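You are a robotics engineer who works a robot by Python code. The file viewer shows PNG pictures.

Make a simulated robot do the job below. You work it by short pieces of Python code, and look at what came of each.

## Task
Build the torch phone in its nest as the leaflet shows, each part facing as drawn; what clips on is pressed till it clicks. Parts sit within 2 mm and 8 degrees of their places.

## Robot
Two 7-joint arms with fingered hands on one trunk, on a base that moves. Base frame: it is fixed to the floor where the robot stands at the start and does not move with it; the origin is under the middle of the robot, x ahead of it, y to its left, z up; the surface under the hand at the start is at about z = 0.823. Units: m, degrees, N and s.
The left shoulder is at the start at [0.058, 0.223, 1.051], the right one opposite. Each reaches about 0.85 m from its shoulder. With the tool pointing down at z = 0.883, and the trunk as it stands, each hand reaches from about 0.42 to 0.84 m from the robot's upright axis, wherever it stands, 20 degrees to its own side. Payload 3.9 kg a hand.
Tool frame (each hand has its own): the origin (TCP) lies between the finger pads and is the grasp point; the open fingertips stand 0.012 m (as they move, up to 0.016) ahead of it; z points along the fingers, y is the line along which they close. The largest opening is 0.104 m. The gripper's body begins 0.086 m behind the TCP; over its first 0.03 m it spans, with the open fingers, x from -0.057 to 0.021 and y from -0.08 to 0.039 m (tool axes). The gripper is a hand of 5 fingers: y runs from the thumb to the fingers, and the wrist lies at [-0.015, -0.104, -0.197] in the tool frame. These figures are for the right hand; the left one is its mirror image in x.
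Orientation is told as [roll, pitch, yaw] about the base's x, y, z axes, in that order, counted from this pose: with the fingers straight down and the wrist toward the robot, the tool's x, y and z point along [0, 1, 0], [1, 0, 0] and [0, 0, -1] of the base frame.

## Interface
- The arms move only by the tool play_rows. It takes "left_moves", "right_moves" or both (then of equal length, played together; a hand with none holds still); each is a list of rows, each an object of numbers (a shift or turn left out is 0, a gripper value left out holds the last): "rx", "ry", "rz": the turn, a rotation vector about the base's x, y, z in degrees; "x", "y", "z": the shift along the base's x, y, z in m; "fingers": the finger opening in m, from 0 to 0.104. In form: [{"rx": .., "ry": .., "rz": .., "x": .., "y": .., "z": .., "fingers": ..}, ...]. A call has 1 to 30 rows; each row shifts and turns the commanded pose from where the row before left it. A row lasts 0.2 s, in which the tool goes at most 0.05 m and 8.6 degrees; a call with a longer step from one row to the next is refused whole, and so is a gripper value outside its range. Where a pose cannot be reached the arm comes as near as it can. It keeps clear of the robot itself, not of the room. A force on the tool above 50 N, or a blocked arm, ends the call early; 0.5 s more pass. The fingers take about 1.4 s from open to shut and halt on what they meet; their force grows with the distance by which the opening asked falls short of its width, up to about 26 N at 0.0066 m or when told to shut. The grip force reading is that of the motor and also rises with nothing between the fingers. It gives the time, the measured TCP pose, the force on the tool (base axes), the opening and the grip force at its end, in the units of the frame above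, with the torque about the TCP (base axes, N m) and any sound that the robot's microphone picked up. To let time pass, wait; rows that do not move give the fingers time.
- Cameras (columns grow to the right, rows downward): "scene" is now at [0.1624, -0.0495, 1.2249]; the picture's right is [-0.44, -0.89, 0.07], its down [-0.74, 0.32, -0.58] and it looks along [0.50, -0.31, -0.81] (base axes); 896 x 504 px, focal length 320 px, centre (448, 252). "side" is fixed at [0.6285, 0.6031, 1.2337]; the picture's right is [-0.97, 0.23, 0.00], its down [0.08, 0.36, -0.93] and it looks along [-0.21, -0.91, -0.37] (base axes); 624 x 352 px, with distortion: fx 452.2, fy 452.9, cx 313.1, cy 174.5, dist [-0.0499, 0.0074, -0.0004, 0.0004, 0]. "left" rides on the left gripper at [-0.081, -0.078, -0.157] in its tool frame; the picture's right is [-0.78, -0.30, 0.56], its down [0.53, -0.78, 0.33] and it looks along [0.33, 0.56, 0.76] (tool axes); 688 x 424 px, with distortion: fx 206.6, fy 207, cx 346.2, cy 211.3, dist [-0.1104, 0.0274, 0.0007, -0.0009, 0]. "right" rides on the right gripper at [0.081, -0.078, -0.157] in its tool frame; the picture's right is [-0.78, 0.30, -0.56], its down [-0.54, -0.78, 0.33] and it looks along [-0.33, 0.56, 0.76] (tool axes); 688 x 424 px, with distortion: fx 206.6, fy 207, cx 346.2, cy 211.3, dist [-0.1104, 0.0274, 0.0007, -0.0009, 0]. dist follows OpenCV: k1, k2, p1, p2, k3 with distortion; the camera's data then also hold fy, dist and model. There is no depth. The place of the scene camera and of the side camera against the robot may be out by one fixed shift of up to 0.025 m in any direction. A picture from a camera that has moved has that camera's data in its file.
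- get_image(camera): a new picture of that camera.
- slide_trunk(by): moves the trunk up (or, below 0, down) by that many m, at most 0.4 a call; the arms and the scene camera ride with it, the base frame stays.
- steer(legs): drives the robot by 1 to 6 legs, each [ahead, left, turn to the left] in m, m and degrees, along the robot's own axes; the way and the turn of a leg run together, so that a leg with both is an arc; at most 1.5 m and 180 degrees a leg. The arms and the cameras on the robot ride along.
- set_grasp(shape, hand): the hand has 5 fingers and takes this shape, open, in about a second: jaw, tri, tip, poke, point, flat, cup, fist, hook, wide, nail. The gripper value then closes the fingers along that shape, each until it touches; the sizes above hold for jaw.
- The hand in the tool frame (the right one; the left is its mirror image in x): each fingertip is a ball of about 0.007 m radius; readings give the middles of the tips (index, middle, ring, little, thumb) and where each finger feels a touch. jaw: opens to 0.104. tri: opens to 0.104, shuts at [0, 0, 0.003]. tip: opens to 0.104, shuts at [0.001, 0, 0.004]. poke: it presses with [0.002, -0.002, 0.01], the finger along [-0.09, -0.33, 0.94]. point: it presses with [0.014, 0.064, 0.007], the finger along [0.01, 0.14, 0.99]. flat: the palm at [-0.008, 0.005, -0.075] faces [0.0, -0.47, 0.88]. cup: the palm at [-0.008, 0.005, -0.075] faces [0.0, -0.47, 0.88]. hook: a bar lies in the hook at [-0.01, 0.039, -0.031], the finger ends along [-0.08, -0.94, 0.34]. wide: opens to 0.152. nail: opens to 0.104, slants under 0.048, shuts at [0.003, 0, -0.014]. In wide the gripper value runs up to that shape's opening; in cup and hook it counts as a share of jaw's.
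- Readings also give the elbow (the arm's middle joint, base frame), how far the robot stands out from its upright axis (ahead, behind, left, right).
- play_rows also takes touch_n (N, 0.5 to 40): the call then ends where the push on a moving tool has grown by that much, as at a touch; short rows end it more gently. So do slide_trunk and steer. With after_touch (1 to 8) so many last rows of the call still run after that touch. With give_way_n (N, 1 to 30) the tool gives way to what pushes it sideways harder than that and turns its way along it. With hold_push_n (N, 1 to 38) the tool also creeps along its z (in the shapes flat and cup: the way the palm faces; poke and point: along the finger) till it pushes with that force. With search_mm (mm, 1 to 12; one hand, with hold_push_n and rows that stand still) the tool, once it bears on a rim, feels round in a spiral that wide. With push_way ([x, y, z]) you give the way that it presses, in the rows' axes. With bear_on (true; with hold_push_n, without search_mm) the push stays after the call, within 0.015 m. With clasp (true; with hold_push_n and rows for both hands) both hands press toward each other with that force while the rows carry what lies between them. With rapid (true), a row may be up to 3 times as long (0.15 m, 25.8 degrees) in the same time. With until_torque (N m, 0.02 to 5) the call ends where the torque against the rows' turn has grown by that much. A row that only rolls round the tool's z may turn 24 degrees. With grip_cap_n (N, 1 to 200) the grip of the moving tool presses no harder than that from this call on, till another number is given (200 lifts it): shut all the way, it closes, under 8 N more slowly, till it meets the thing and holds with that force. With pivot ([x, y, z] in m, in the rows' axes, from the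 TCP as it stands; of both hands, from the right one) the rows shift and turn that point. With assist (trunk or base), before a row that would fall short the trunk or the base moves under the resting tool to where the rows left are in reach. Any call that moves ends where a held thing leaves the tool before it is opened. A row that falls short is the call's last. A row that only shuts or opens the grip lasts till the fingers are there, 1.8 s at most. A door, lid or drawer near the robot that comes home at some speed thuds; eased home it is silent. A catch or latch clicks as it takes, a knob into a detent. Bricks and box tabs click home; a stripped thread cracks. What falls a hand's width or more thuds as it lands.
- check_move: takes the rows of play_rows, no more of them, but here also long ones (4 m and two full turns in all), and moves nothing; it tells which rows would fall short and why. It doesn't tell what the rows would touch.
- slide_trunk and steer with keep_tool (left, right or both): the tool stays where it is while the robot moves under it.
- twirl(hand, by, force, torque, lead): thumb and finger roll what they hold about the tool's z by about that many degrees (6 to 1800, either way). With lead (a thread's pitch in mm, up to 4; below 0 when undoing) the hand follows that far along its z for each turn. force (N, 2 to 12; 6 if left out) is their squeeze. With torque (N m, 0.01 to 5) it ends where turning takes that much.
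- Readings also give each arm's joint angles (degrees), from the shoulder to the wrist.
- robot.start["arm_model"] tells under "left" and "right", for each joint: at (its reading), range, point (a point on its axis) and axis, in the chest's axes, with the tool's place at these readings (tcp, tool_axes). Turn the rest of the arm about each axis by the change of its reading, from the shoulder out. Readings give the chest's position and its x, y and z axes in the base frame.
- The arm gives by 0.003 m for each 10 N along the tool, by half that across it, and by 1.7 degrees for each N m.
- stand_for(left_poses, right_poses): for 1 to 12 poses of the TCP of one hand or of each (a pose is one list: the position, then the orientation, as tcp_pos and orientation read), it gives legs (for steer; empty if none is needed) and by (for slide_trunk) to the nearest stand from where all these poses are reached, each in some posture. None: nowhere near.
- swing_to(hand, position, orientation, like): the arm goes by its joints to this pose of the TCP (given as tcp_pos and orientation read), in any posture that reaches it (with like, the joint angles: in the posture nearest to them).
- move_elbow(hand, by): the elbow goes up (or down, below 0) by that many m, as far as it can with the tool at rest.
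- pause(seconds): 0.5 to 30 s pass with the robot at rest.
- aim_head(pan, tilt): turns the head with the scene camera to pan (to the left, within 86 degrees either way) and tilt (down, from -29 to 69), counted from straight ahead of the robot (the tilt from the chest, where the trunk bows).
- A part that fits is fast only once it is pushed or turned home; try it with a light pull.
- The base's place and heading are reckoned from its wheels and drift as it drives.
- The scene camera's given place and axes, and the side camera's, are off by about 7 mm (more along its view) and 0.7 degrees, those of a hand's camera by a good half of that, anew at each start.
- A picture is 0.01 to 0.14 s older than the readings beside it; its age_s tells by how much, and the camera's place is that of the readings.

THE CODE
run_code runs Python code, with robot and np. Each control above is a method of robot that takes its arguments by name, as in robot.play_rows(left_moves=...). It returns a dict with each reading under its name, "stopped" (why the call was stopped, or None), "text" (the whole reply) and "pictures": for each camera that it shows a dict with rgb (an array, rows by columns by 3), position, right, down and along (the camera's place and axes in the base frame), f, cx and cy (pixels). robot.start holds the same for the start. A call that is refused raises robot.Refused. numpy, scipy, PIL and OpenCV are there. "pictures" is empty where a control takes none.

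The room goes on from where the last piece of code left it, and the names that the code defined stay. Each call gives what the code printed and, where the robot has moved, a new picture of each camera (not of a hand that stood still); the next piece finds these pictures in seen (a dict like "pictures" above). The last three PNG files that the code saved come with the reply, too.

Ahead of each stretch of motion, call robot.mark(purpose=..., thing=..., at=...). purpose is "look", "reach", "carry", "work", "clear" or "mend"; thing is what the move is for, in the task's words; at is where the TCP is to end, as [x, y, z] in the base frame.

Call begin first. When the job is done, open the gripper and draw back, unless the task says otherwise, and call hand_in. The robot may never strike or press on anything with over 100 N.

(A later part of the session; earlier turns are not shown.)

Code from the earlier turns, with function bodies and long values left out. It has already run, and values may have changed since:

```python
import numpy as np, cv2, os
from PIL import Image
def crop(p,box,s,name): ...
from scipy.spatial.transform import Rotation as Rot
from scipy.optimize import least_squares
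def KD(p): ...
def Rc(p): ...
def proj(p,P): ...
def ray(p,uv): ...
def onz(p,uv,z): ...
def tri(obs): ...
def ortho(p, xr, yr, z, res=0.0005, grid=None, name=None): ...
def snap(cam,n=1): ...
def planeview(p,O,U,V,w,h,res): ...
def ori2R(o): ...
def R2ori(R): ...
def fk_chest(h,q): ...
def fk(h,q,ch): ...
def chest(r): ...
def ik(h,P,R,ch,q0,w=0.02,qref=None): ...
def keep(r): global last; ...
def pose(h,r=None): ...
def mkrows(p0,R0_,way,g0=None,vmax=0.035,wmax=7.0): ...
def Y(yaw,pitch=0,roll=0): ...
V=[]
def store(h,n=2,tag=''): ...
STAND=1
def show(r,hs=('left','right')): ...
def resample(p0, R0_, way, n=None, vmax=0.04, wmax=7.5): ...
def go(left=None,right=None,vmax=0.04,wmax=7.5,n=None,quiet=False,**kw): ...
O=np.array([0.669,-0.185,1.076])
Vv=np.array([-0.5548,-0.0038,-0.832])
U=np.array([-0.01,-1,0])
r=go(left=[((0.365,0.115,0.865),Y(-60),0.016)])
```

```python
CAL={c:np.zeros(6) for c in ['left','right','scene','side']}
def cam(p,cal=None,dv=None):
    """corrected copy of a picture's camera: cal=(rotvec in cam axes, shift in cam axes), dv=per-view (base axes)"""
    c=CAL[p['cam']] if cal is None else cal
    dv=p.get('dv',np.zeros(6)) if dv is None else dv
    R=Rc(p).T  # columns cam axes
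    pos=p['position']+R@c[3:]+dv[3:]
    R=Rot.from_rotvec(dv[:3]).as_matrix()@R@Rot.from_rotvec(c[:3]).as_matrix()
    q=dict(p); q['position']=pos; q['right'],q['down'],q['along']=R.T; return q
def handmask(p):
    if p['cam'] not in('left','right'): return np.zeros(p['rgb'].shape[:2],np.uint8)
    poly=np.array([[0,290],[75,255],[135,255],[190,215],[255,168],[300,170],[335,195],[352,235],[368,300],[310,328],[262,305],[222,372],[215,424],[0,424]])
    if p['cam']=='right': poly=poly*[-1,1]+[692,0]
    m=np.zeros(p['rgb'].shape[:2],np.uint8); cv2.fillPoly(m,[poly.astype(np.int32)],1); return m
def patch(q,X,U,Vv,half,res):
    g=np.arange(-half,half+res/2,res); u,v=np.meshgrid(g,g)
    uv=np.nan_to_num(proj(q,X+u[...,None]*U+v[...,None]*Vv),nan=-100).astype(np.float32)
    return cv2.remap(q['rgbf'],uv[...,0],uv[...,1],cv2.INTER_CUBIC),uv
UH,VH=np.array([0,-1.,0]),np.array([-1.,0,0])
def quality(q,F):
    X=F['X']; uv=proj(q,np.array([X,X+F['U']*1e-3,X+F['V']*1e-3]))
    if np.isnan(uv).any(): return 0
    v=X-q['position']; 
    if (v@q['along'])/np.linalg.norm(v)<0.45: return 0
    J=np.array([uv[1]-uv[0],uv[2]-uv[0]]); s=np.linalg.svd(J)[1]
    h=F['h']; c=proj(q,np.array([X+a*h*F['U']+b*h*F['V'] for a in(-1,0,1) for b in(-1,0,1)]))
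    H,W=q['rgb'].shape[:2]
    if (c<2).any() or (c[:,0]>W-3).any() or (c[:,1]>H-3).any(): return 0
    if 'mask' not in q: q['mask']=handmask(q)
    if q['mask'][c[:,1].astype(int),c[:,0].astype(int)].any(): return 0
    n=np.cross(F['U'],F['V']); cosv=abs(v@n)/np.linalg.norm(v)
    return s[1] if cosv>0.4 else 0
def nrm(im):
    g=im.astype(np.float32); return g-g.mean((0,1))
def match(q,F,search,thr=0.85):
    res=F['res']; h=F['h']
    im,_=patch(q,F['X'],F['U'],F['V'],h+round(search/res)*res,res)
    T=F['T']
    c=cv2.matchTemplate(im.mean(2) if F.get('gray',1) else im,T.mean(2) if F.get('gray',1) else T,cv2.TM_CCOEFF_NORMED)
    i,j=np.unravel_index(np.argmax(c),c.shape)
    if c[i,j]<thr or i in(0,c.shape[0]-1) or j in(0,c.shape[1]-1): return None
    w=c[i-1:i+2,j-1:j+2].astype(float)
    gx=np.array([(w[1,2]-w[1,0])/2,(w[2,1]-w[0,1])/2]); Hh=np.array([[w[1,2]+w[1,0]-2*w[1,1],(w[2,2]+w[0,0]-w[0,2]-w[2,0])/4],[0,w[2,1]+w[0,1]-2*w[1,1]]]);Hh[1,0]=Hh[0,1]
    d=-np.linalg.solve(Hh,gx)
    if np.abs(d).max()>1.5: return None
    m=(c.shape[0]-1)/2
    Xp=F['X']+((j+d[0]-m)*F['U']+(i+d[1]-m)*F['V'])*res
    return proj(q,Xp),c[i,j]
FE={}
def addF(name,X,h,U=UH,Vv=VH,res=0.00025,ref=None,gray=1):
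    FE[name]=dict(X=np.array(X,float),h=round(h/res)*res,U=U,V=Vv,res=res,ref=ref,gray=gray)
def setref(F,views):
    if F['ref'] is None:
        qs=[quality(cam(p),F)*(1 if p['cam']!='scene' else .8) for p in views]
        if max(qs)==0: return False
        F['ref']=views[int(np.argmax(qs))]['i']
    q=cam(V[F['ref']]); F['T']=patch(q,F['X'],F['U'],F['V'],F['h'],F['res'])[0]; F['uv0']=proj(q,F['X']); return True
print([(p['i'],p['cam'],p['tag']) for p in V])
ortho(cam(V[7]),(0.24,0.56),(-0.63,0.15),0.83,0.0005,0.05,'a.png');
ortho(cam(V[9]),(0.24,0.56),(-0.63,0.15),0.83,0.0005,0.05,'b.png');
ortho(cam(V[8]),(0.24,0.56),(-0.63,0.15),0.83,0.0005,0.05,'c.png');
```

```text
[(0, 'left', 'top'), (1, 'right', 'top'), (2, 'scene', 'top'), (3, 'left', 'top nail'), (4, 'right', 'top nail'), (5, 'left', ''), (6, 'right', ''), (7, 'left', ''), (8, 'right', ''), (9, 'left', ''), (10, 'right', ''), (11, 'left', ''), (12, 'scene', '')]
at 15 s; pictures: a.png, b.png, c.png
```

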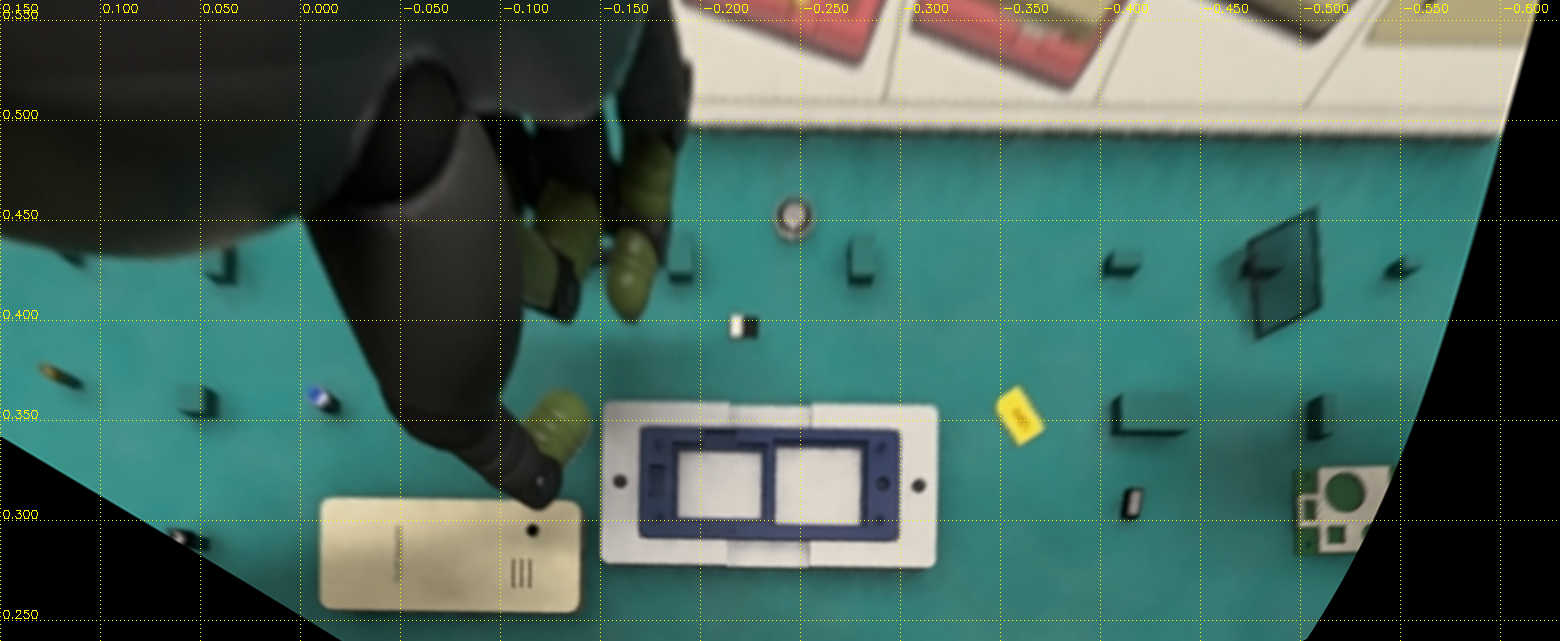

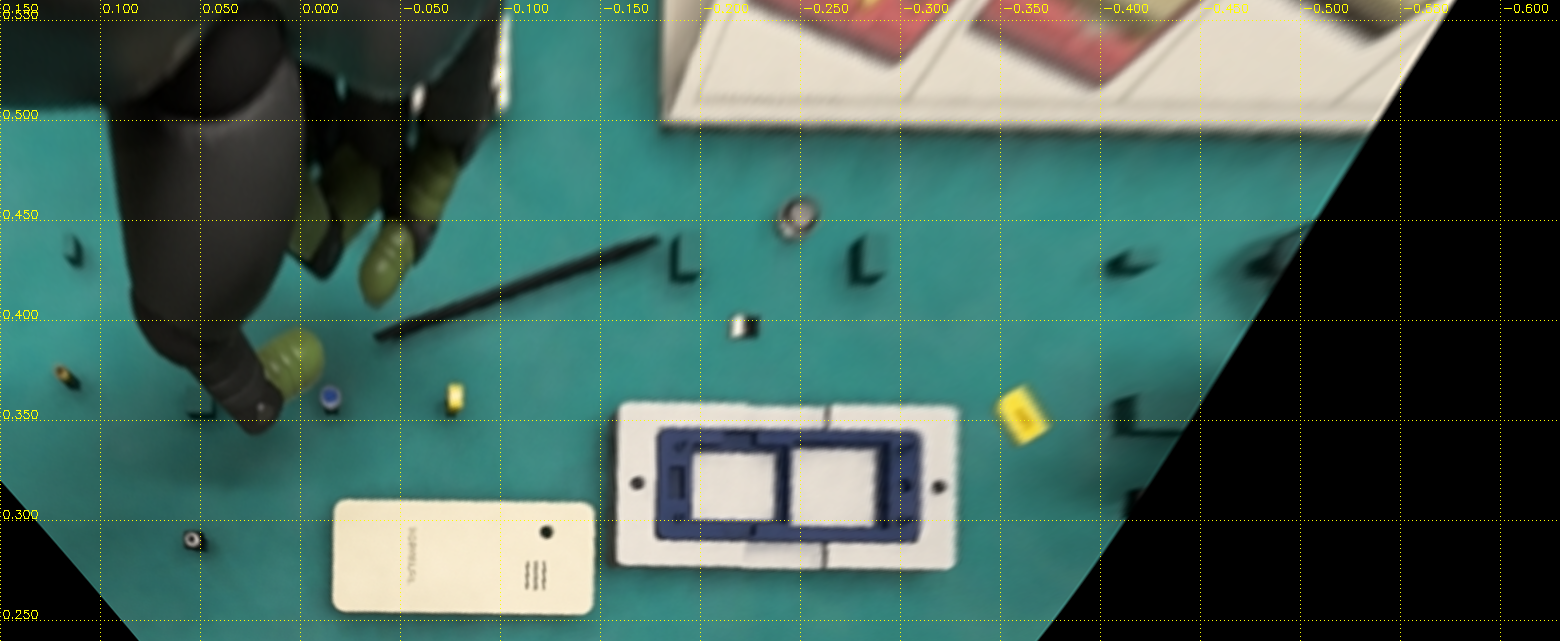

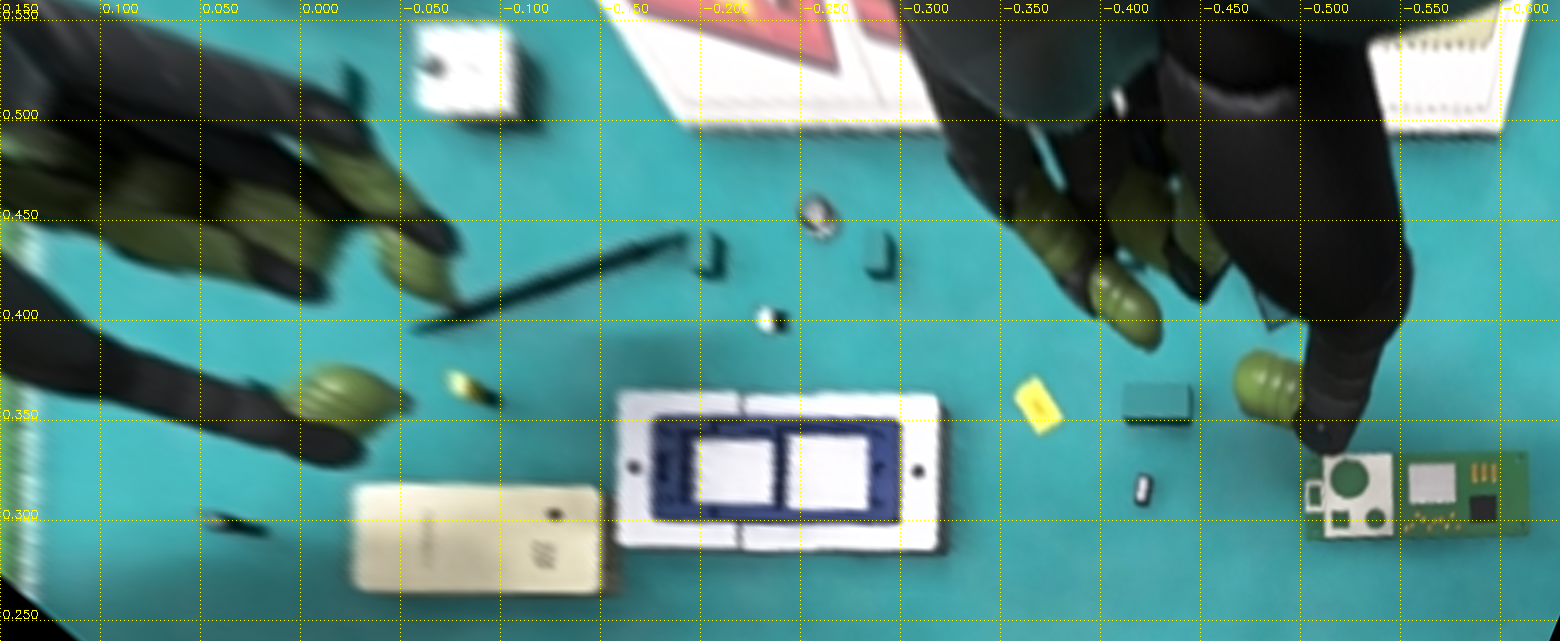

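```python
from scipy.sparse import lil_matrix
FE={}
def viaview(i,xy,z0,z):
    q=cam(V[i]); return onz(q,proj(q,np.array([xy[0],xy[1],z0])),z)
addF('screwL',viaview(7,(0.3193,-0.1597),.83,.839),0.007,ref=7)
addF('screwR',viaview(7,(0.3172,-0.309),.83,.839),0.007,ref=7)
addF('covhole',viaview(9,(0.294,-0.123),.83,.837),0.007,ref=9)
addF('covgrill',viaview(9,(0.272,-0.1175),.83,.837),0.012,ref=9)
addF('covtext',viaview(9,(0.282,-0.056),.83,.837),0.018,ref=9)
addF('simY',viaview(7,(0.352,-0.36),.83,.826),0.018,ref=7)
addF('sd',viaview(7,(0.397,-0.222),.83,.826),0.011,ref=7)
addF('spk',viaview(7,(0.452,-0.247),.83,.828),0.013,ref=7)
addF('ear',viaview(8,(0.315,-0.4215),.83,.828),0.011,ref=8)
addF('brd1',viaview(8,(0.32,-0.524),.83,.828),0.013,ref=8)
addF('brd2',viaview(8,(0.30,-0.529),.83,.828),0.014,ref=8)
addF('brd3',viaview(8,(0.306,-0.591),.83,.827),0.011,ref=8)
addF('brd4',viaview(8,(0.318,-0.566),.83,.827),0.014,ref=8)
addF('keydot',viaview(8,(0.527,-0.066),.83,.837),0.0065,ref=None)
addF('simB',(0.63,-0.12,.826),0.016,ref=None)
addF('batt',(0.735,-0.12,.829),0.03,ref=None,res=0.0005)
addF('spudL',viaview(9,(0.393,-0.042),.83,.827),0.012,ref=9)
addF('led',viaview(9,(0.3615,-0.0775),.83,.837),0.006,ref=9)
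addF('mot',viaview(9,(0.3615,-0.0148),.83,.837),0.006,ref=9,gray=0)
addF('camm',viaview(9,(0.290,0.054),.83,.839),0.005,ref=9)
addF('mic',viaview(9,(0.3725,0.119),.83,.837),0.004,ref=11,gray=0)
FE['mic']['X']=onz(cam(V[11]),np.array([280+622/8-.5,170+704/8-.5]),0.837)
UL=U/np.linalg.norm(U); VL=Vv/np.linalg.norm(Vv)
for a in range(5):
    for b in range(4):
        addF('lf%d%d'%(a,b),O+UL*(0.04+a*0.083)+VL*(0.045+b*0.075),0.03,UL,VL,res=0.0005)
def collect(views,search,thr=0.8,names=None,qmin=0.25):
    obs=[]
    for n,F in FE.items():
        if names and n not in names: continue
        if 'T' not in F and not setref(F,views): continue
        for p in views:
            q=cam(p)
            if quality(q,F)<qmin: continue
            m=match(q,F,search,thr)
            if m is not None: obs.append((n,p['i'],m[0],m[1]))
    return obs
def BA(obs,sv=(np.radians(0.08),0.0004),verbose=True):
    cnt={}
    for o in obs: cnt[o[0]]=cnt.get(o[0],0)+1
    obs=[o for o in obs if cnt[o[0]]>=2]
    names=sorted({o[0] for o in obs}); vs=sorted({o[1] for o in obs}); cs=['left','right','scene']
    x0=np.r_[np.concatenate([CAL[c] for c in cs]),np.concatenate([V[i].get('dv',np.zeros(6)) for i in vs]),np.concatenate([FE[n]['X'] for n in names])]
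    nv=18+6*len(vs); byv={i:[o for o in obs if o[1]==i] for i in vs}
    idx={i:np.array([names.index(o[0]) for o in byv[i]]) for i in vs}; uv={i:np.array([o[2] for o in byv[i]]) for i in vs}
    X0=x0[nv:].copy()
    def f(x):
        X=x[nv:].reshape(-1,3); r=[]
        for k,i in enumerate(vs):
            c=cs.index(V[i]['cam']); q=cam(V[i],x[6*c:6*c+6],x[18+6*k:24+6*k])
            r.append(((proj(q,X[idx[i]])-uv[i])/0.2).ravel())
        r=np.concatenate(r); r=np.sign(r)*np.sqrt(2*2.0**2*(np.sqrt(1+(r/2.0)**2)-1))
        pr=[x[:18]/np.r_[[0.01]*3,[0.005]*3,[0.01]*3,[0.005]*3,[0.02]*3,[0.02]*3], x[18:nv]/np.tile([sv[0]]*3+[sv[1]]*3,len(vs)),(x[nv:]-X0)/0.05]
        return np.concatenate([r]+pr)
    s=least_squares(f,x0,x_scale=0.001,max_nfev=25); x=s.x
    for c in range(3): CAL[cs[c]]=x[6*c:6*c+6]
    for k,i in enumerate(vs): V[i]['dv']=x[18+6*k:24+6*k]
    for k,n in enumerate(names): FE[n]['X']=x[nv+3*k:nv+3*k+3]
    C=np.linalg.inv(s.jac.T@s.jac); sd_=np.sqrt(np.diag(C))
    if verbose:
        for c in range(3): print(cs[c],np.round(np.degrees(x[6*c:6*c+3]),2),np.round(x[6*c+3:6*c+6]*1e3,1),'+-',np.round(np.degrees(sd_[6*c:6*c+3]),2),np.round(sd_[6*c+3:6*c+6]*1e3,1))
        for k,i in enumerate(vs):
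            e=proj(cam(V[i]),x[nv:].reshape(-1,3)[idx[i]])-uv[i]
            print(i,V[i]['cam'],len(e),'med %.2f max %.2f'%(np.median(np.linalg.norm(e,axis=1)),np.linalg.norm(e,axis=1).max()),np.round(np.degrees(V[i]['dv'][:3]),2),np.round(V[i]['dv'][3:]*1e3,1))
    return obs
views=[p for p in V if p['i'] not in (3,4)]
obs=collect(views,0.016,0.85); print(len(obs))
obs=BA(obs)
```

```text
180
left [-0.18  0.01 -0.2 ] [ 2.8 -0.6  5. ] +- [0.07 0.1  0.08] [1.9 1.2 2.5]
right [ 0.38 -0.17 -0.14] [-4.1 -1.  -6.4] +- [0.1  0.07 0.08] [1.9 1.3 2.5]
scene [ 0.62 -0.01 -0.07] [12.  -4.5 -9.9] +- [0.3  0.27 0.1 ] [2.9 3.5 3. ]
0 left 26 med 0.09 max 0.67 [-0.02  0.06  0.06] [-0.1 -0.  -0.4]
1 right 28 med 0.09 max 0.26 [ 0.01 -0.06  0.11] [ 0.2  0.2 -0.1]
2 scene 7 med 0.06 max 0.11 [-0.01 -0.   -0.01] [-0. -0. -0.]
5 left 22 med 0.09 max 0.26 [ 0.01  0.04 -0.07] [ 0.  -0.4 -0.3]
6 right 25 med 0.07 max 0.21 [-0.09 -0.01 -0.09] [-0.2 -0.6  0.2]
7 left 17 med 0.07 max 0.17 [-0.1  -0.1   0.03] [ 0.1 -0.1  0.6]
8 right 14 med 0.08 max 0.15 [ 0.04 -0.05  0.01] [-0.1  0.2  0.5]
9 left 16 med 0.06 max 0.20 [ 0.04 -0.06  0.07] [0.5 0.5 0.2]
10 right 9 med 0.05 max 0.17 [-0.07  0.11 -0.02] [-0.1  0.2 -0.5]
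11 left 7 med 0.12 max 0.16 [ 0.03  0.03 -0.08] [-0.4 -0.  -0.1]
12 scene 7 med 0.05 max 0.05 [ 0.01 -0.    0.01] [0. 0. 0.]
at 15 s; pictures: none, as the robot has not moved
```

```python
views=[p for p in V if p['i'] not in (3,4)]
for F in FE.values(): F.pop('T',None)
obs=BA(collect(views,0.004,0.88),verbose=False)
for n,F in FE.items():
    if not n.startswith('lf'): print(n,np.round(F['X'],4),sum(o[0]==n for o in obs))
def mount(h):
    Rs=[];ts=[]
    for p in V:
        if p['cam']==h:
            t,R=pose(h,p['rd']); Rs.append(R.T@Rc(p).T); ts.append(R.T@(p['position']-t))
    return Rot.from_matrix(np.array(Rs)).mean().as_matrix(),np.mean(ts,0),np.std(ts,0)
MG={h:mount(h) for h in ['left','right']}
for h in MG: print(h,np.round(MG[h][1],4),np.round(MG[h][2],4), 'corrected',np.round(MG[h][1]+MG[h][0]@CAL[h][3:],4))
def toolcam(h,p=None):
    Rm,tm,_=MG[h]; q=dict(p or [v for v in V if v['cam']==h][0])
    q['position']=tm+Rm@CAL[h][3:]; R=Rm@Rot.from_rotvec(CAL[h][:3]).as_matrix(); q['right'],q['down'],q['along']=R.T; return q
def zoom(p,box,s):
    x0,y0,x1,y1=box
    M=np.array([[s,0,-x0*s],[0,s,-y0*s]],float)
    return cv2.warpAffine(p['rgb'],M,(int((x1-x0)*s),int((y1-y0)*s)),flags=cv2.INTER_CUBIC)
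def tipsview(p,box,s):
    h=p['cam']; q=toolcam(h,p); im=zoom(p,box,s); T=np.array(p['rd'][h+'_fingertips'])
    for k,rad in((0,0.007),(4,0.008)):
        c=proj(q,T[k]); d=np.linalg.norm(T[k]-q['position'])
        cv2.circle(im,tuple(np.round((c-box[:2])*s).astype(int)),int(rad/d*207*s),(255,0,0),1)
    return im
Image.fromarray(np.hstack([tipsview(V[i],(300,180,400,340),4) for i in (3,5,7,11)])).save('a.png')
Image.fromarray(np.hstack([tipsview(V[i],(300,180,400,340),4) for i in (4,6,8,10)])).save('b.png')
```

```text
screwL [ 0.317  -0.1635  0.8343] 10
screwR [ 0.3158 -0.307   0.8345] 10
covhole [ 0.2941 -0.121   0.8326] 11
covgrill [ 0.2727 -0.1157  0.8327] 2
covtext [ 0.2821 -0.0563  0.8326] 3
simY [ 0.3555 -0.3623  0.8245] 9
sd [ 0.3997 -0.2235  0.8245] 9
spk [ 0.4525 -0.248   0.827 ] 2
ear [ 0.3112 -0.4175  0.8262] 2
brd1 [ 0.3163 -0.523   0.8273] 7
brd2 [ 0.2954 -0.528   0.8274] 8
brd3 [ 0.3025 -0.592   0.8265] 6
brd4 [ 0.3152 -0.5663  0.8253] 7
keydot [ 0.5201 -0.0751  0.834 ] 2
simB [ 0.63  -0.12   0.826] 0
batt [ 0.735 -0.12   0.829] 0
spudL [ 0.3954 -0.0403  0.8248] 5
led [ 0.3577 -0.0759  0.8353] 6
mot [ 0.3573 -0.0154  0.837 ] 0
camm [0.2876 0.0503 0.839 ] 0
mic [0.3716 0.1154 0.837 ] 0
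left [-0.0824 -0.0777 -0.158 ] [0.0006 0.0014 0.0005] corrected [-0.0833 -0.075  -0.1531]
right [ 0.0822 -0.0766 -0.1573] [0.0007 0.0005 0.0009] corrected [ 0.0879 -0.0809 -0.1602]
at 15 s; pictures: a.png, b.png
```

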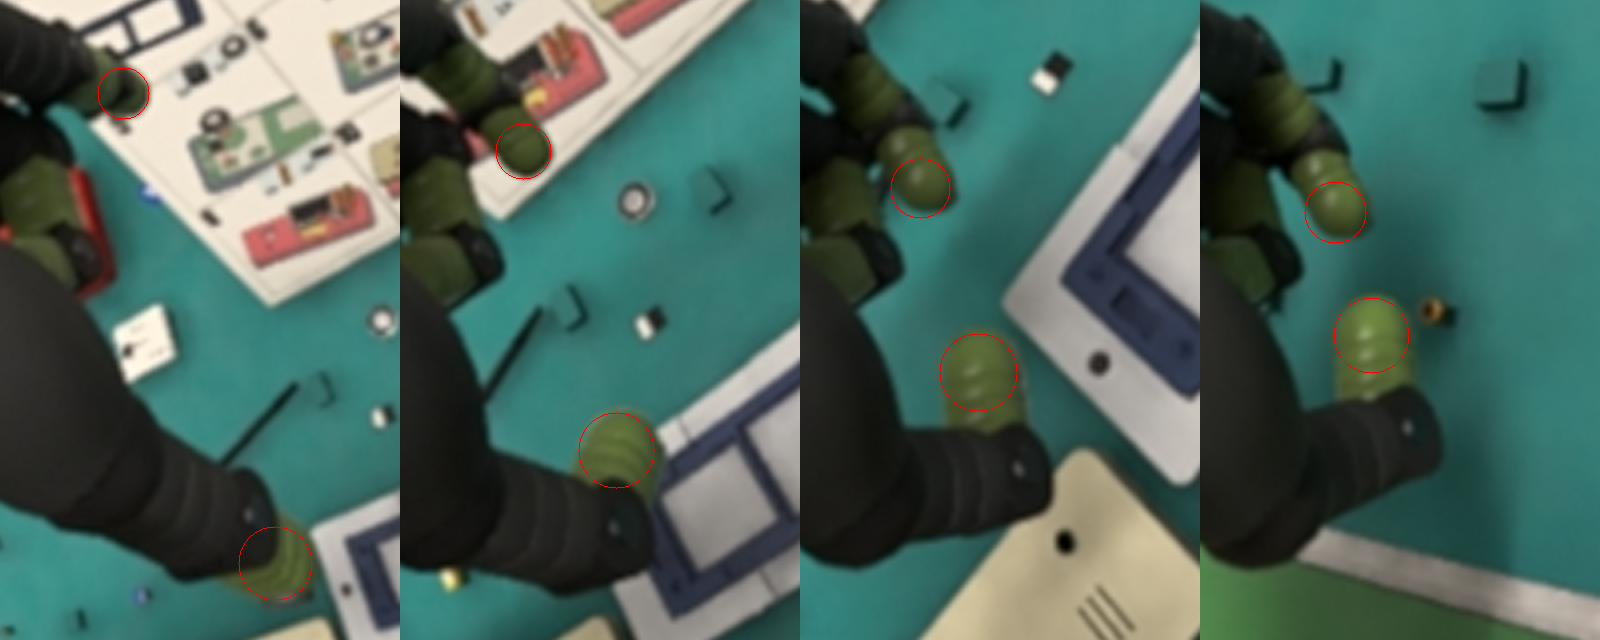

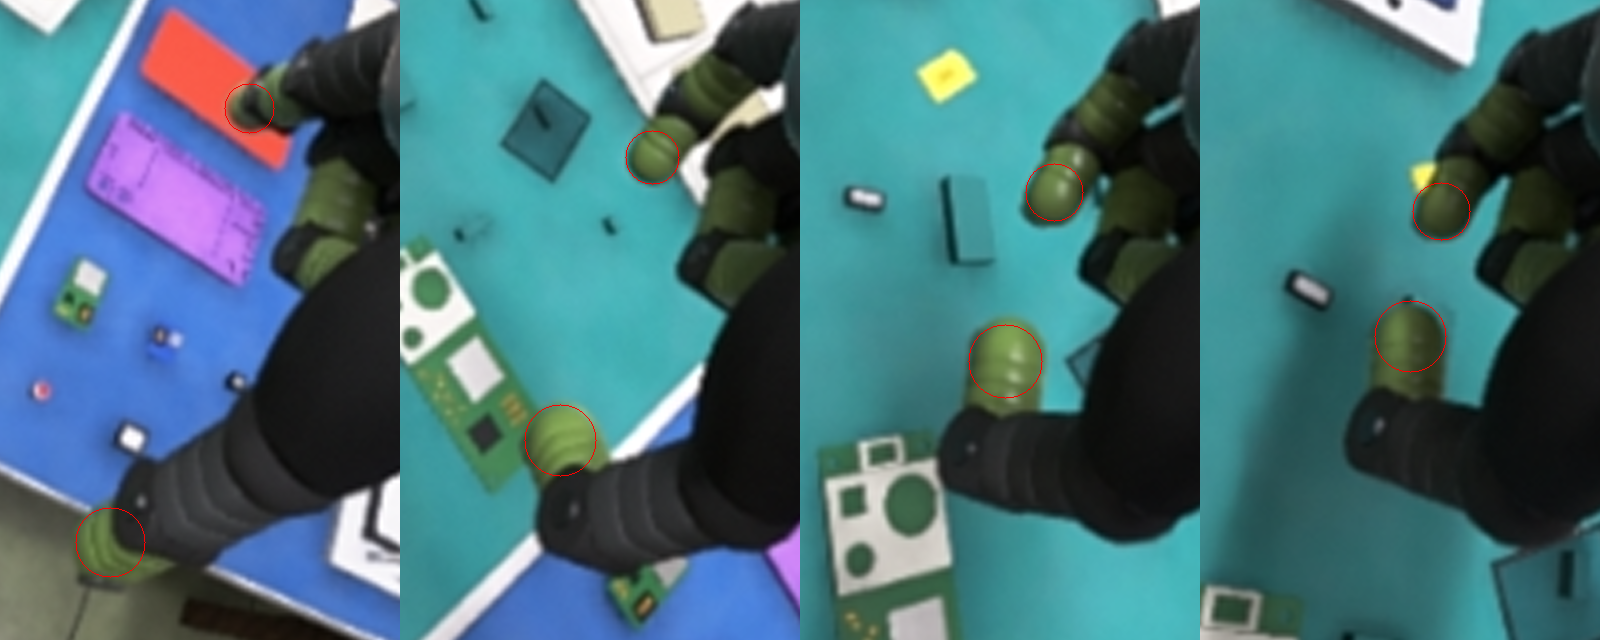

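```python
from scipy.ndimage import map_coordinates, gaussian_filter
def samp(p,uv,order=3):
    im=p['rgbf']; uv=np.asarray(uv,np.float32)
    sh=uv.shape[:-1]
    return cv2.remap(im,uv.reshape(1,-1,2)[...,0],uv.reshape(1,-1,2)[...,1],cv2.INTER_CUBIC).reshape(sh+(3,)) if uv.size//2<32000 else cv2.remap(im,uv[...,0],uv[...,1],cv2.INTER_CUBIC)
def fittip(p,k,a0,a1):
    h=p['cam']; q=toolcam(h,p); T=np.array(p['rd'][h+'_fingertips'])[k]; c=proj(q,T)
    r0=(0.0066 if k==0 else 0.0083)/np.linalg.norm(T-q['position'])*207
    if h=='right': a0,a1=180-a1,180-a0
    an=np.radians(np.arange(a0,a1,6)); D=np.c_[np.cos(an),np.sin(an)]
    rr=np.arange(r0-3,r0+3,0.1); s=samp(p,c+D[:,None]*rr[None,:,None])
    f=s[...,2]-0.3*s[...,0]
    g=np.gradient(gaussian_filter(f,(0.7,3)),axis=1); pts=c+D*rr[np.argmax(g,1)][:,None]
    so=least_squares(lambda x:np.linalg.norm(pts-x[:2],axis=1)-x[2],np.r_[c,r0],loss='soft_l1',f_scale=0.2)
    return so.x,c,np.linalg.norm(T-q['position']),np.std(so.fun)
TIPS=[]
for i,k,a0,a1 in [(7,0,-30,160),(7,4,170,370),(11,0,-30,160),(11,4,170,330),(9,0,-30,160),(9,4,170,370),(8,0,-30,160),(8,4,170,370),(10,0,0,160),(10,4,170,370),(6,0,-30,150),(6,4,190,370),(5,4,190,330)]:
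    x,c,d,e=fittip(V[i],k,a0,a1); print(i,k,np.round(x,2),np.round(x[:2]-c,2),'r mm',round(x[2]*d/207*1e3,2),round(e,2)); TIPS.append((i,k,x[:2]))
```

```text
7 0 [331.84 226.15   7.21] [ 1.9  -0.75] r mm 6.56 0.33
7 4 [344.95 271.7    9.33] [ 0.51 -1.2 ] r mm 7.56 0.36
11 0 [335.34 232.21   7.52] [ 1.64 -0.82] r mm 6.73 0.44
11 4 [342.49 262.88   8.59] [-0.23 -0.95] r mm 7.06 0.96
9 0 [333.14 229.31   7.38] [1.53 0.23] r mm 6.64 0.39
9 4 [343.37 268.15   9.64] [ 0.06 -1.05] r mm 7.91 0.32
8 0 [362.86 229.72   7.12] [-0.66  1.6 ] r mm 6.82 0.35
8 4 [351.63 269.04   9.67] [ 0.36 -1.32] r mm 8.28 0.18
10 0 [360.05 232.46   7.73] [-0.21 -0.21] r mm 7.3 0.31
10 4 [351.98 264.84   9.02] [-0.49  0.84] r mm 7.87 0.55
6 0 [363.26 219.46   6.54] [0.35 0.18] r mm 6.74 0.28
6 4 [340.21 290.38   9.31] [0.27 0.31] r mm 8.21 0.39
5 4 [355.7  292.3    9.53] [ 1.83 -0.17] r mm 7.97 0.19
at 15 s; pictures: none, as the robot has not moved
```

```python
def BA(obs,sv=(np.radians(0.08),0.0004),verbose=True,zpri={'simY':(0.8243,0.0006)}):
    cnt={}
    for o in obs: cnt[o[0]]=cnt.get(o[0],0)+1
    obs=[o for o in obs if cnt[o[0]]>=2]
    names=sorted({o[0] for o in obs}); vs=sorted({o[1] for o in obs}); cs=['left','right','scene']
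    x0=np.r_[np.concatenate([CAL[c] for c in cs]),np.concatenate([V[i].get('dv',np.zeros(6)) for i in vs]),np.concatenate([FE[n]['X'] for n in names])]
    nv=18+6*len(vs); byv={i:[o for o in obs if o[1]==i] for i in vs}
    idx={i:np.array([names.index(o[0]) for o in byv[i]]) for i in vs}; uv={i:np.array([o[2] for o in byv[i]]) for i in vs}
    X0=x0[nv:].copy()
    def f(x):
        X=x[nv:].reshape(-1,3); r=[]
        for k,i in enumerate(vs):
            c=cs.index(V[i]['cam']); q=cam(V[i],x[6*c:6*c+6],x[18+6*k:24+6*k])
            r.append(((proj(q,X[idx[i]])-uv[i])/0.12).ravel())
        r=np.concatenate(r); r=np.sign(r)*np.sqrt(2*1.5**2*(np.sqrt(1+(r/1.5)**2)-1))
        pr=[x[:18]/np.r_[[0.01]*3,[0.005]*3,[0.01]*3,[0.005]*3,[0.02]*3,[0.02]*3], x[18:nv]/np.tile([sv[0]]*3+[sv[1]]*3,len(vs)),(x[nv:]-X0)/0.05]
        for c in range(2): CAL[cs[c]]=x[6*c:6*c+6].copy()
        tc={h:toolcam(h) for h in cs[:2]}
        for i,k,u in TIPS:
            h=V[i]['cam']; pr.append((proj(tc[h],np.array(V[i]['rd'][h+'_fingertips'])[k])-u)/0.8)
        for n,(z,s) in zpri.items():
            if n in names: pr.append([(X[names.index(n),2]-z)/s])
        return np.concatenate([r]+pr)
    s=least_squares(f,x0,x_scale=0.001,max_nfev=20); x=s.x
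    for c in range(3): CAL[cs[c]]=x[6*c:6*c+6].copy()
    for k,i in enumerate(vs): V[i]['dv']=x[18+6*k:24+6*k]
    for k,n in enumerate(names): FE[n]['X']=x[nv+3*k:nv+3*k+3]
    C=np.linalg.inv(s.jac.T@s.jac); sd_=np.sqrt(np.diag(C))
    for c in range(3): print(cs[c],np.round(np.degrees(x[6*c:6*c+3]),2),np.round(x[6*c+3:6*c+6]*1e3,1),'+-',np.round(np.degrees(sd_[6*c:6*c+3]),2),np.round(sd_[6*c+3:6*c+6]*1e3,1))
    if verbose:
        for k,i in enumerate(vs):
            e=proj(cam(V[i]),x[nv:].reshape(-1,3)[idx[i]])-uv[i]
            print(i,V[i]['cam'],len(e),'med %.2f max %.2f'%(np.median(np.linalg.norm(e,axis=1)),np.linalg.norm(e,axis=1).max()),np.round(np.degrees(V[i]['dv'][:3]),2),np.round(V[i]['dv'][3:]*1e3,1))
    return obs
obs=BA(obs)
for n,F in FE.items():
    if not n.startswith('lf'): print(n,np.round(F['X'],4),sum(o[0]==n for o in obs))
def tcp_vis(p):
    q=cam(p); tc=toolcam(p['cam']); R=Rc(q).T@Rc(tc); return q['position']-R@tc['position'],R
for p in views:
    if p['cam']!='scene':
        t,R=tcp_vis(p); t2,R2=pose(p['cam'],p['rd']); print(p['i'],np.round((t-t2)*1e3,1),np.round(R2ori(R)-R2ori(R2),2))
def tiles(ids,X,half,res=None,grid=0.005,name=None,gain=1.0,draw=None):
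    res=res or 2*half/480
    out=[]
    for i in ids:
        q=cam(V[i]) if not isinstance(i,dict) else i
        im=np.clip(patch(q,np.array(X,float),UH,VH,half,res)[0]*gain,0,255).astype(np.uint8).copy()
        n=im.shape[0]; c=(n-1)/2
        if grid:
            m=int(half/grid)
            for a in range(-m,m+1):
                for b in range(-m,m+1):
                    cv2.circle(im,(int(round(c+a*grid/res)),int(round(c+b*grid/res))),2 if a==b==0 else 1,(255,0,255) if a==b==0 else (255,255,0),-1)
        if draw is not None:
            for pl in draw:
                pl=np.array(pl,float); W=onz(q,proj(q,pl),X[2])-np.array(X)
                pts=np.c_[c-W[:,1]/res,c-W[:,0]/res]
                cv2.polylines(im,[np.round(pts*16).astype(np.int32)],True,(255,0,0),1,cv2.LINE_AA,4)
        cv2.putText(im,str(q.get('i','')),(3,14),0,0.5,(255,255,255),1)
        out.append(im)
    k=3 if len(out)!=4 else 2
    while len(out)>k and len(out)%k: out.append(out[0]*0)
    im=np.vstack([np.hstack(out[j:j+k]) for j in range(0,len(out),k)])
    if name: Image.fromarray(im).save(name)
    return im
tiles([7,9,11],(0.370,0.114,0.835),0.012,name='a.png',gain=1.5)
tiles([5,7,9,6,8,10],(0.316,-0.289,0.8335),0.025,name='b.png',gain=1.8)
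tiles([5,7,9,6,8,10],(0.317,-0.182,0.8335),0.025,name='c.png',gain=1.8);
```

```text
left [-0.22 -0.   -0.14] [ 2.  -0.5  4.5] +- [0.06 0.08 0.06] [0.3 0.3 0.5]
right [ 0.4  -0.16 -0.08] [-4.  -1.1 -7. ] +- [0.08 0.06 0.06] [0.3 0.4 0.6]
scene [ 0.53  0.02 -0.04] [ 11.1  -5.8 -11.3] +- [0.1  0.09 0.08] [0.8 0.8 0.7]
0 left 26 med 0.07 max 0.36 [-0.06  0.03  0.04] [ 0.1 -0.2 -0.3]
1 right 30 med 0.06 max 0.29 [-0.01 -0.04  0.1 ] [0.  0.3 0. ]
2 scene 30 med 0.05 max 0.77 [ 0.   -0.   -0.01] [-0.  -0.1 -0. ]
5 left 22 med 0.05 max 0.13 [ 0.    0.04 -0.08] [ 0.2 -0.7 -0.4]
6 right 25 med 0.06 max 0.19 [-0.06 -0.01 -0.09] [-0.3 -0.8  0.1]
7 left 16 med 0.05 max 0.12 [-0.11 -0.11  0.03] [ 0.1 -0.1  0.4]
8 right 17 med 0.08 max 0.14 [ 0.06 -0.03  0.03] [-0.   0.3  0.6]
9 left 15 med 0.05 max 0.19 [ 0.04 -0.02  0.05] [0.5 0.8 0.3]
10 right 8 med 0.05 max 0.16 [-0.06  0.08 -0.03] [-0.   0.5 -0.6]
11 left 12 med 0.08 max 0.25 [ 0.06  0.02 -0.08] [-0.5 -0.1 -0.2]
12 scene 31 med 0.04 max 0.70 [-0.    0.    0.01] [0. 0. 0.]
screwL [ 0.3171 -0.163   0.8345] 10
screwR [ 0.3158 -0.3065  0.8348] 10
covhole [ 0.2942 -0.1204  0.8328] 11
covgrill [ 0.2728 -0.1151  0.833 ] 2
covtext [ 0.2822 -0.0557  0.8329] 3
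simY [ 0.3554 -0.3619  0.8248] 9
sd [ 0.3998 -0.2231  0.8248] 9
spk [ 0.4526 -0.2476  0.8273] 2
ear [ 0.3107 -0.4173  0.8272] 2
brd1 [ 0.3163 -0.5228  0.8275] 7
brd2 [ 0.2953 -0.5277  0.8276] 8
brd3 [ 0.3024 -0.5918  0.8265] 6
brd4 [ 0.3152 -0.5661  0.8255] 7
keydot [ 0.5201 -0.0748  0.8345] 2
simB [ 0.63  -0.12   0.826] 0
batt [ 0.735 -0.12   0.829] 0
spudL [ 0.3956 -0.0397  0.825 ] 5
led [ 0.3578 -0.0753  0.8356] 6
mot [ 0.3573 -0.0154  0.837 ] 0
camm [0.2876 0.0503 0.839 ] 0
mic [0.3716 0.1154 0.837 ] 0
0 [-1.9  0.1 -0.7] [0.01 0.07 0.09]
1 [-0.2  0.2  0.4] [-0.07 -0.02 -0.  ]
5 [-0.2 -0.5 -0.4] [-0.14 -0.    0.02]
6 [ 0.2  0.2 -0.8] [-0.08 -0.06  0.09]
7 [ 0.6 -1.1  0.3] [-0.04 -0.08  0.07]
8 [ 1.3  0.4 -0.2] [ 0.03 -0.08  0.12]
9 [ 1.  -0.8 -0. ] [ 0.06  0.02 -0.07]
10 [-1.1 -0.3  0.4] [ 0.18  0.05 -0.06]
11 [ 0.8 -1.7  0.7] [-0.03 -0.01 -0.19]
at 15 s; pictures: a.png, b.png, c.png
```

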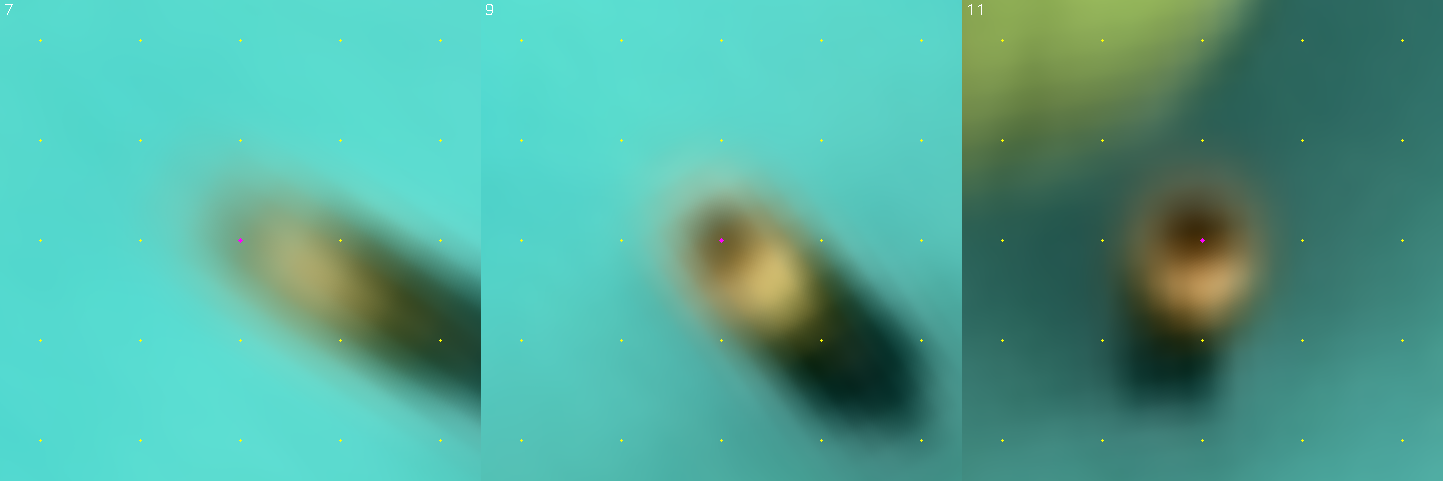

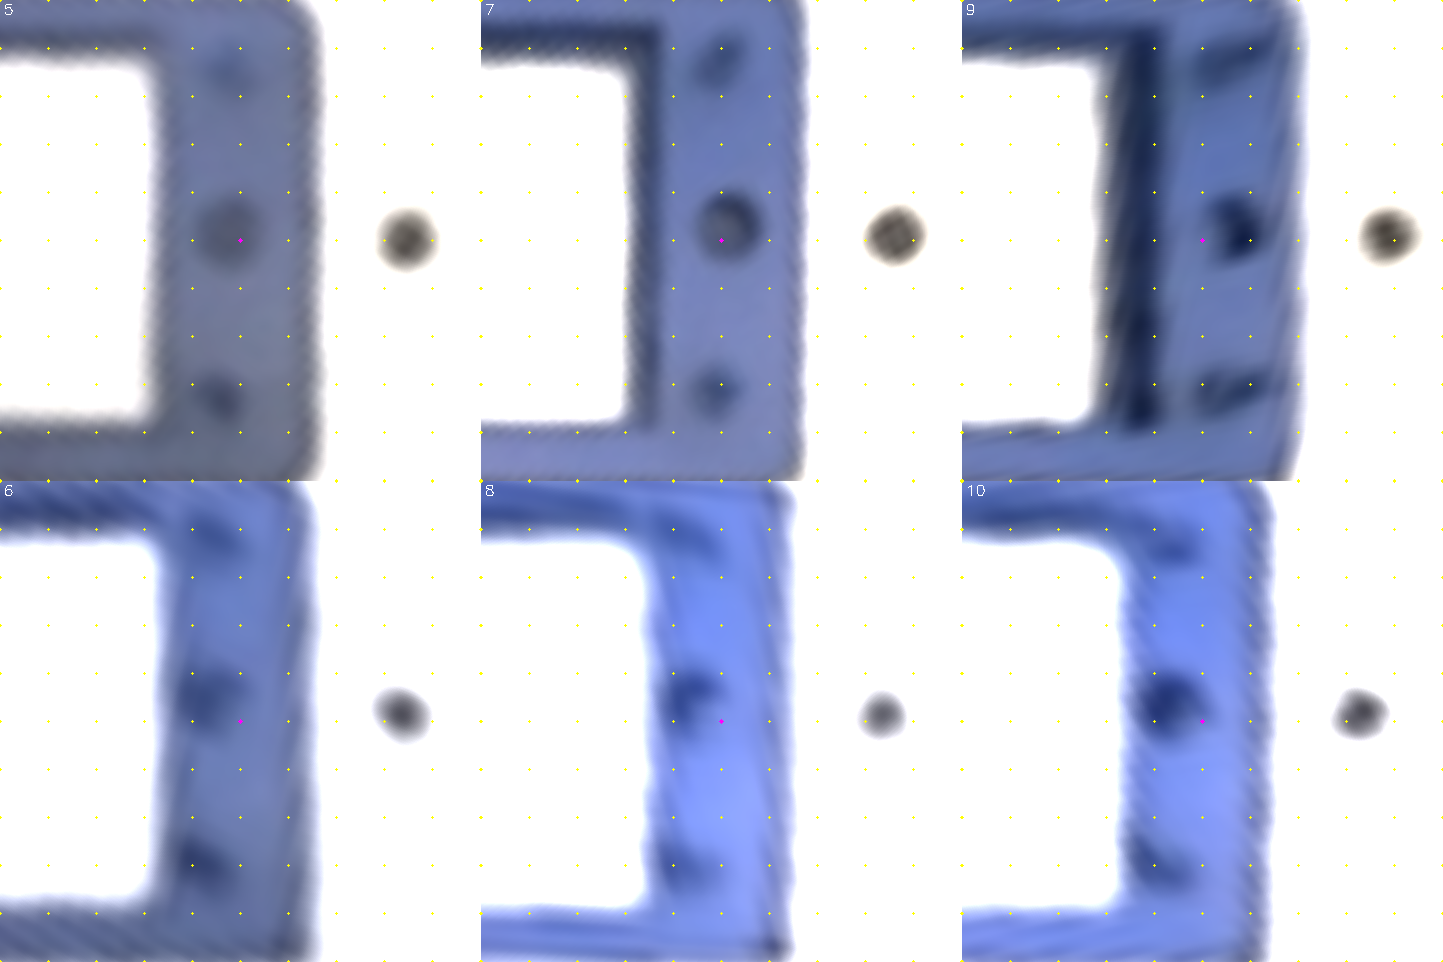

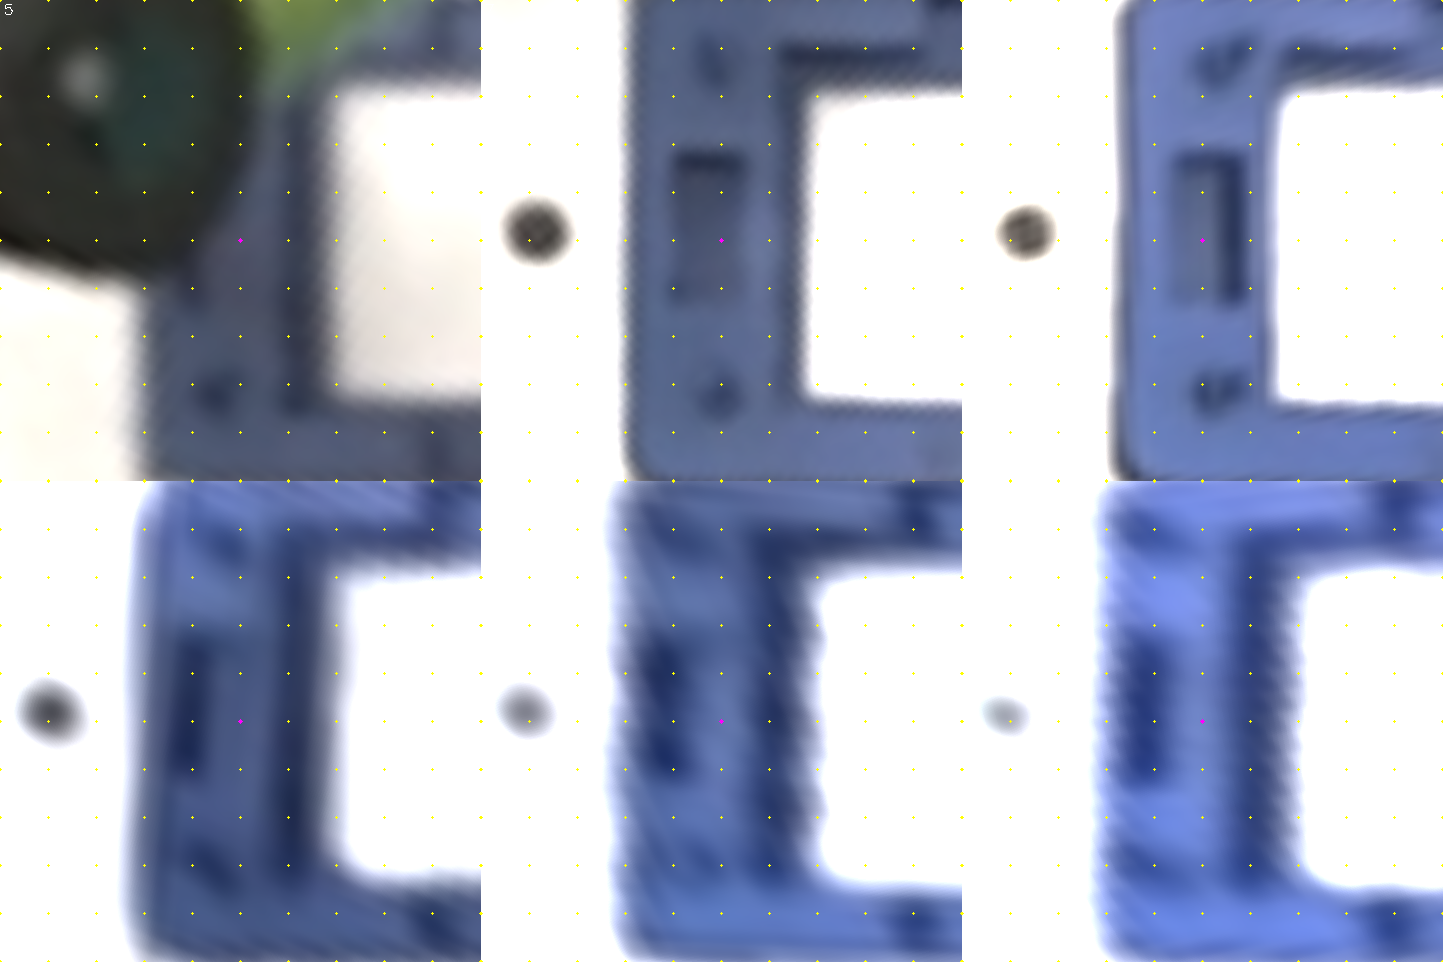

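```python
def tipz(p,k,hw=16,s=12,gain=1.3):
    h=p['cam']; c=proj(toolcam(h,p),np.array(p['rd'][h+'_fingertips'])[k]); 
    return np.clip(zoom(p,(c[0]-hw,c[1]-hw,c[0]+hw+.01,c[1]+hw+.01),s)[:2*hw*s,:2*hw*s]*gain,0,255).astype(np.uint8)
Image.fromarray(np.vstack([np.hstack([tipz(V[i],k,gain=1.6) for i in (3,5,7,9)]) for k in (0,4)])).save('a.png')
Image.fromarray(np.vstack([np.hstack([tipz(V[i],k) for i in (4,6,8,10)]) for k in (0,4)])).save('b.png')
s2=snap('side',3)
Image.fromarray(np.hstack([zoom(s2,(375,215,475,315),7),zoom(V[12],(525,185,625,285),7)])).save('c.png')
```

```text
at 15 s; pictures: a.png, b.png, c.png
```

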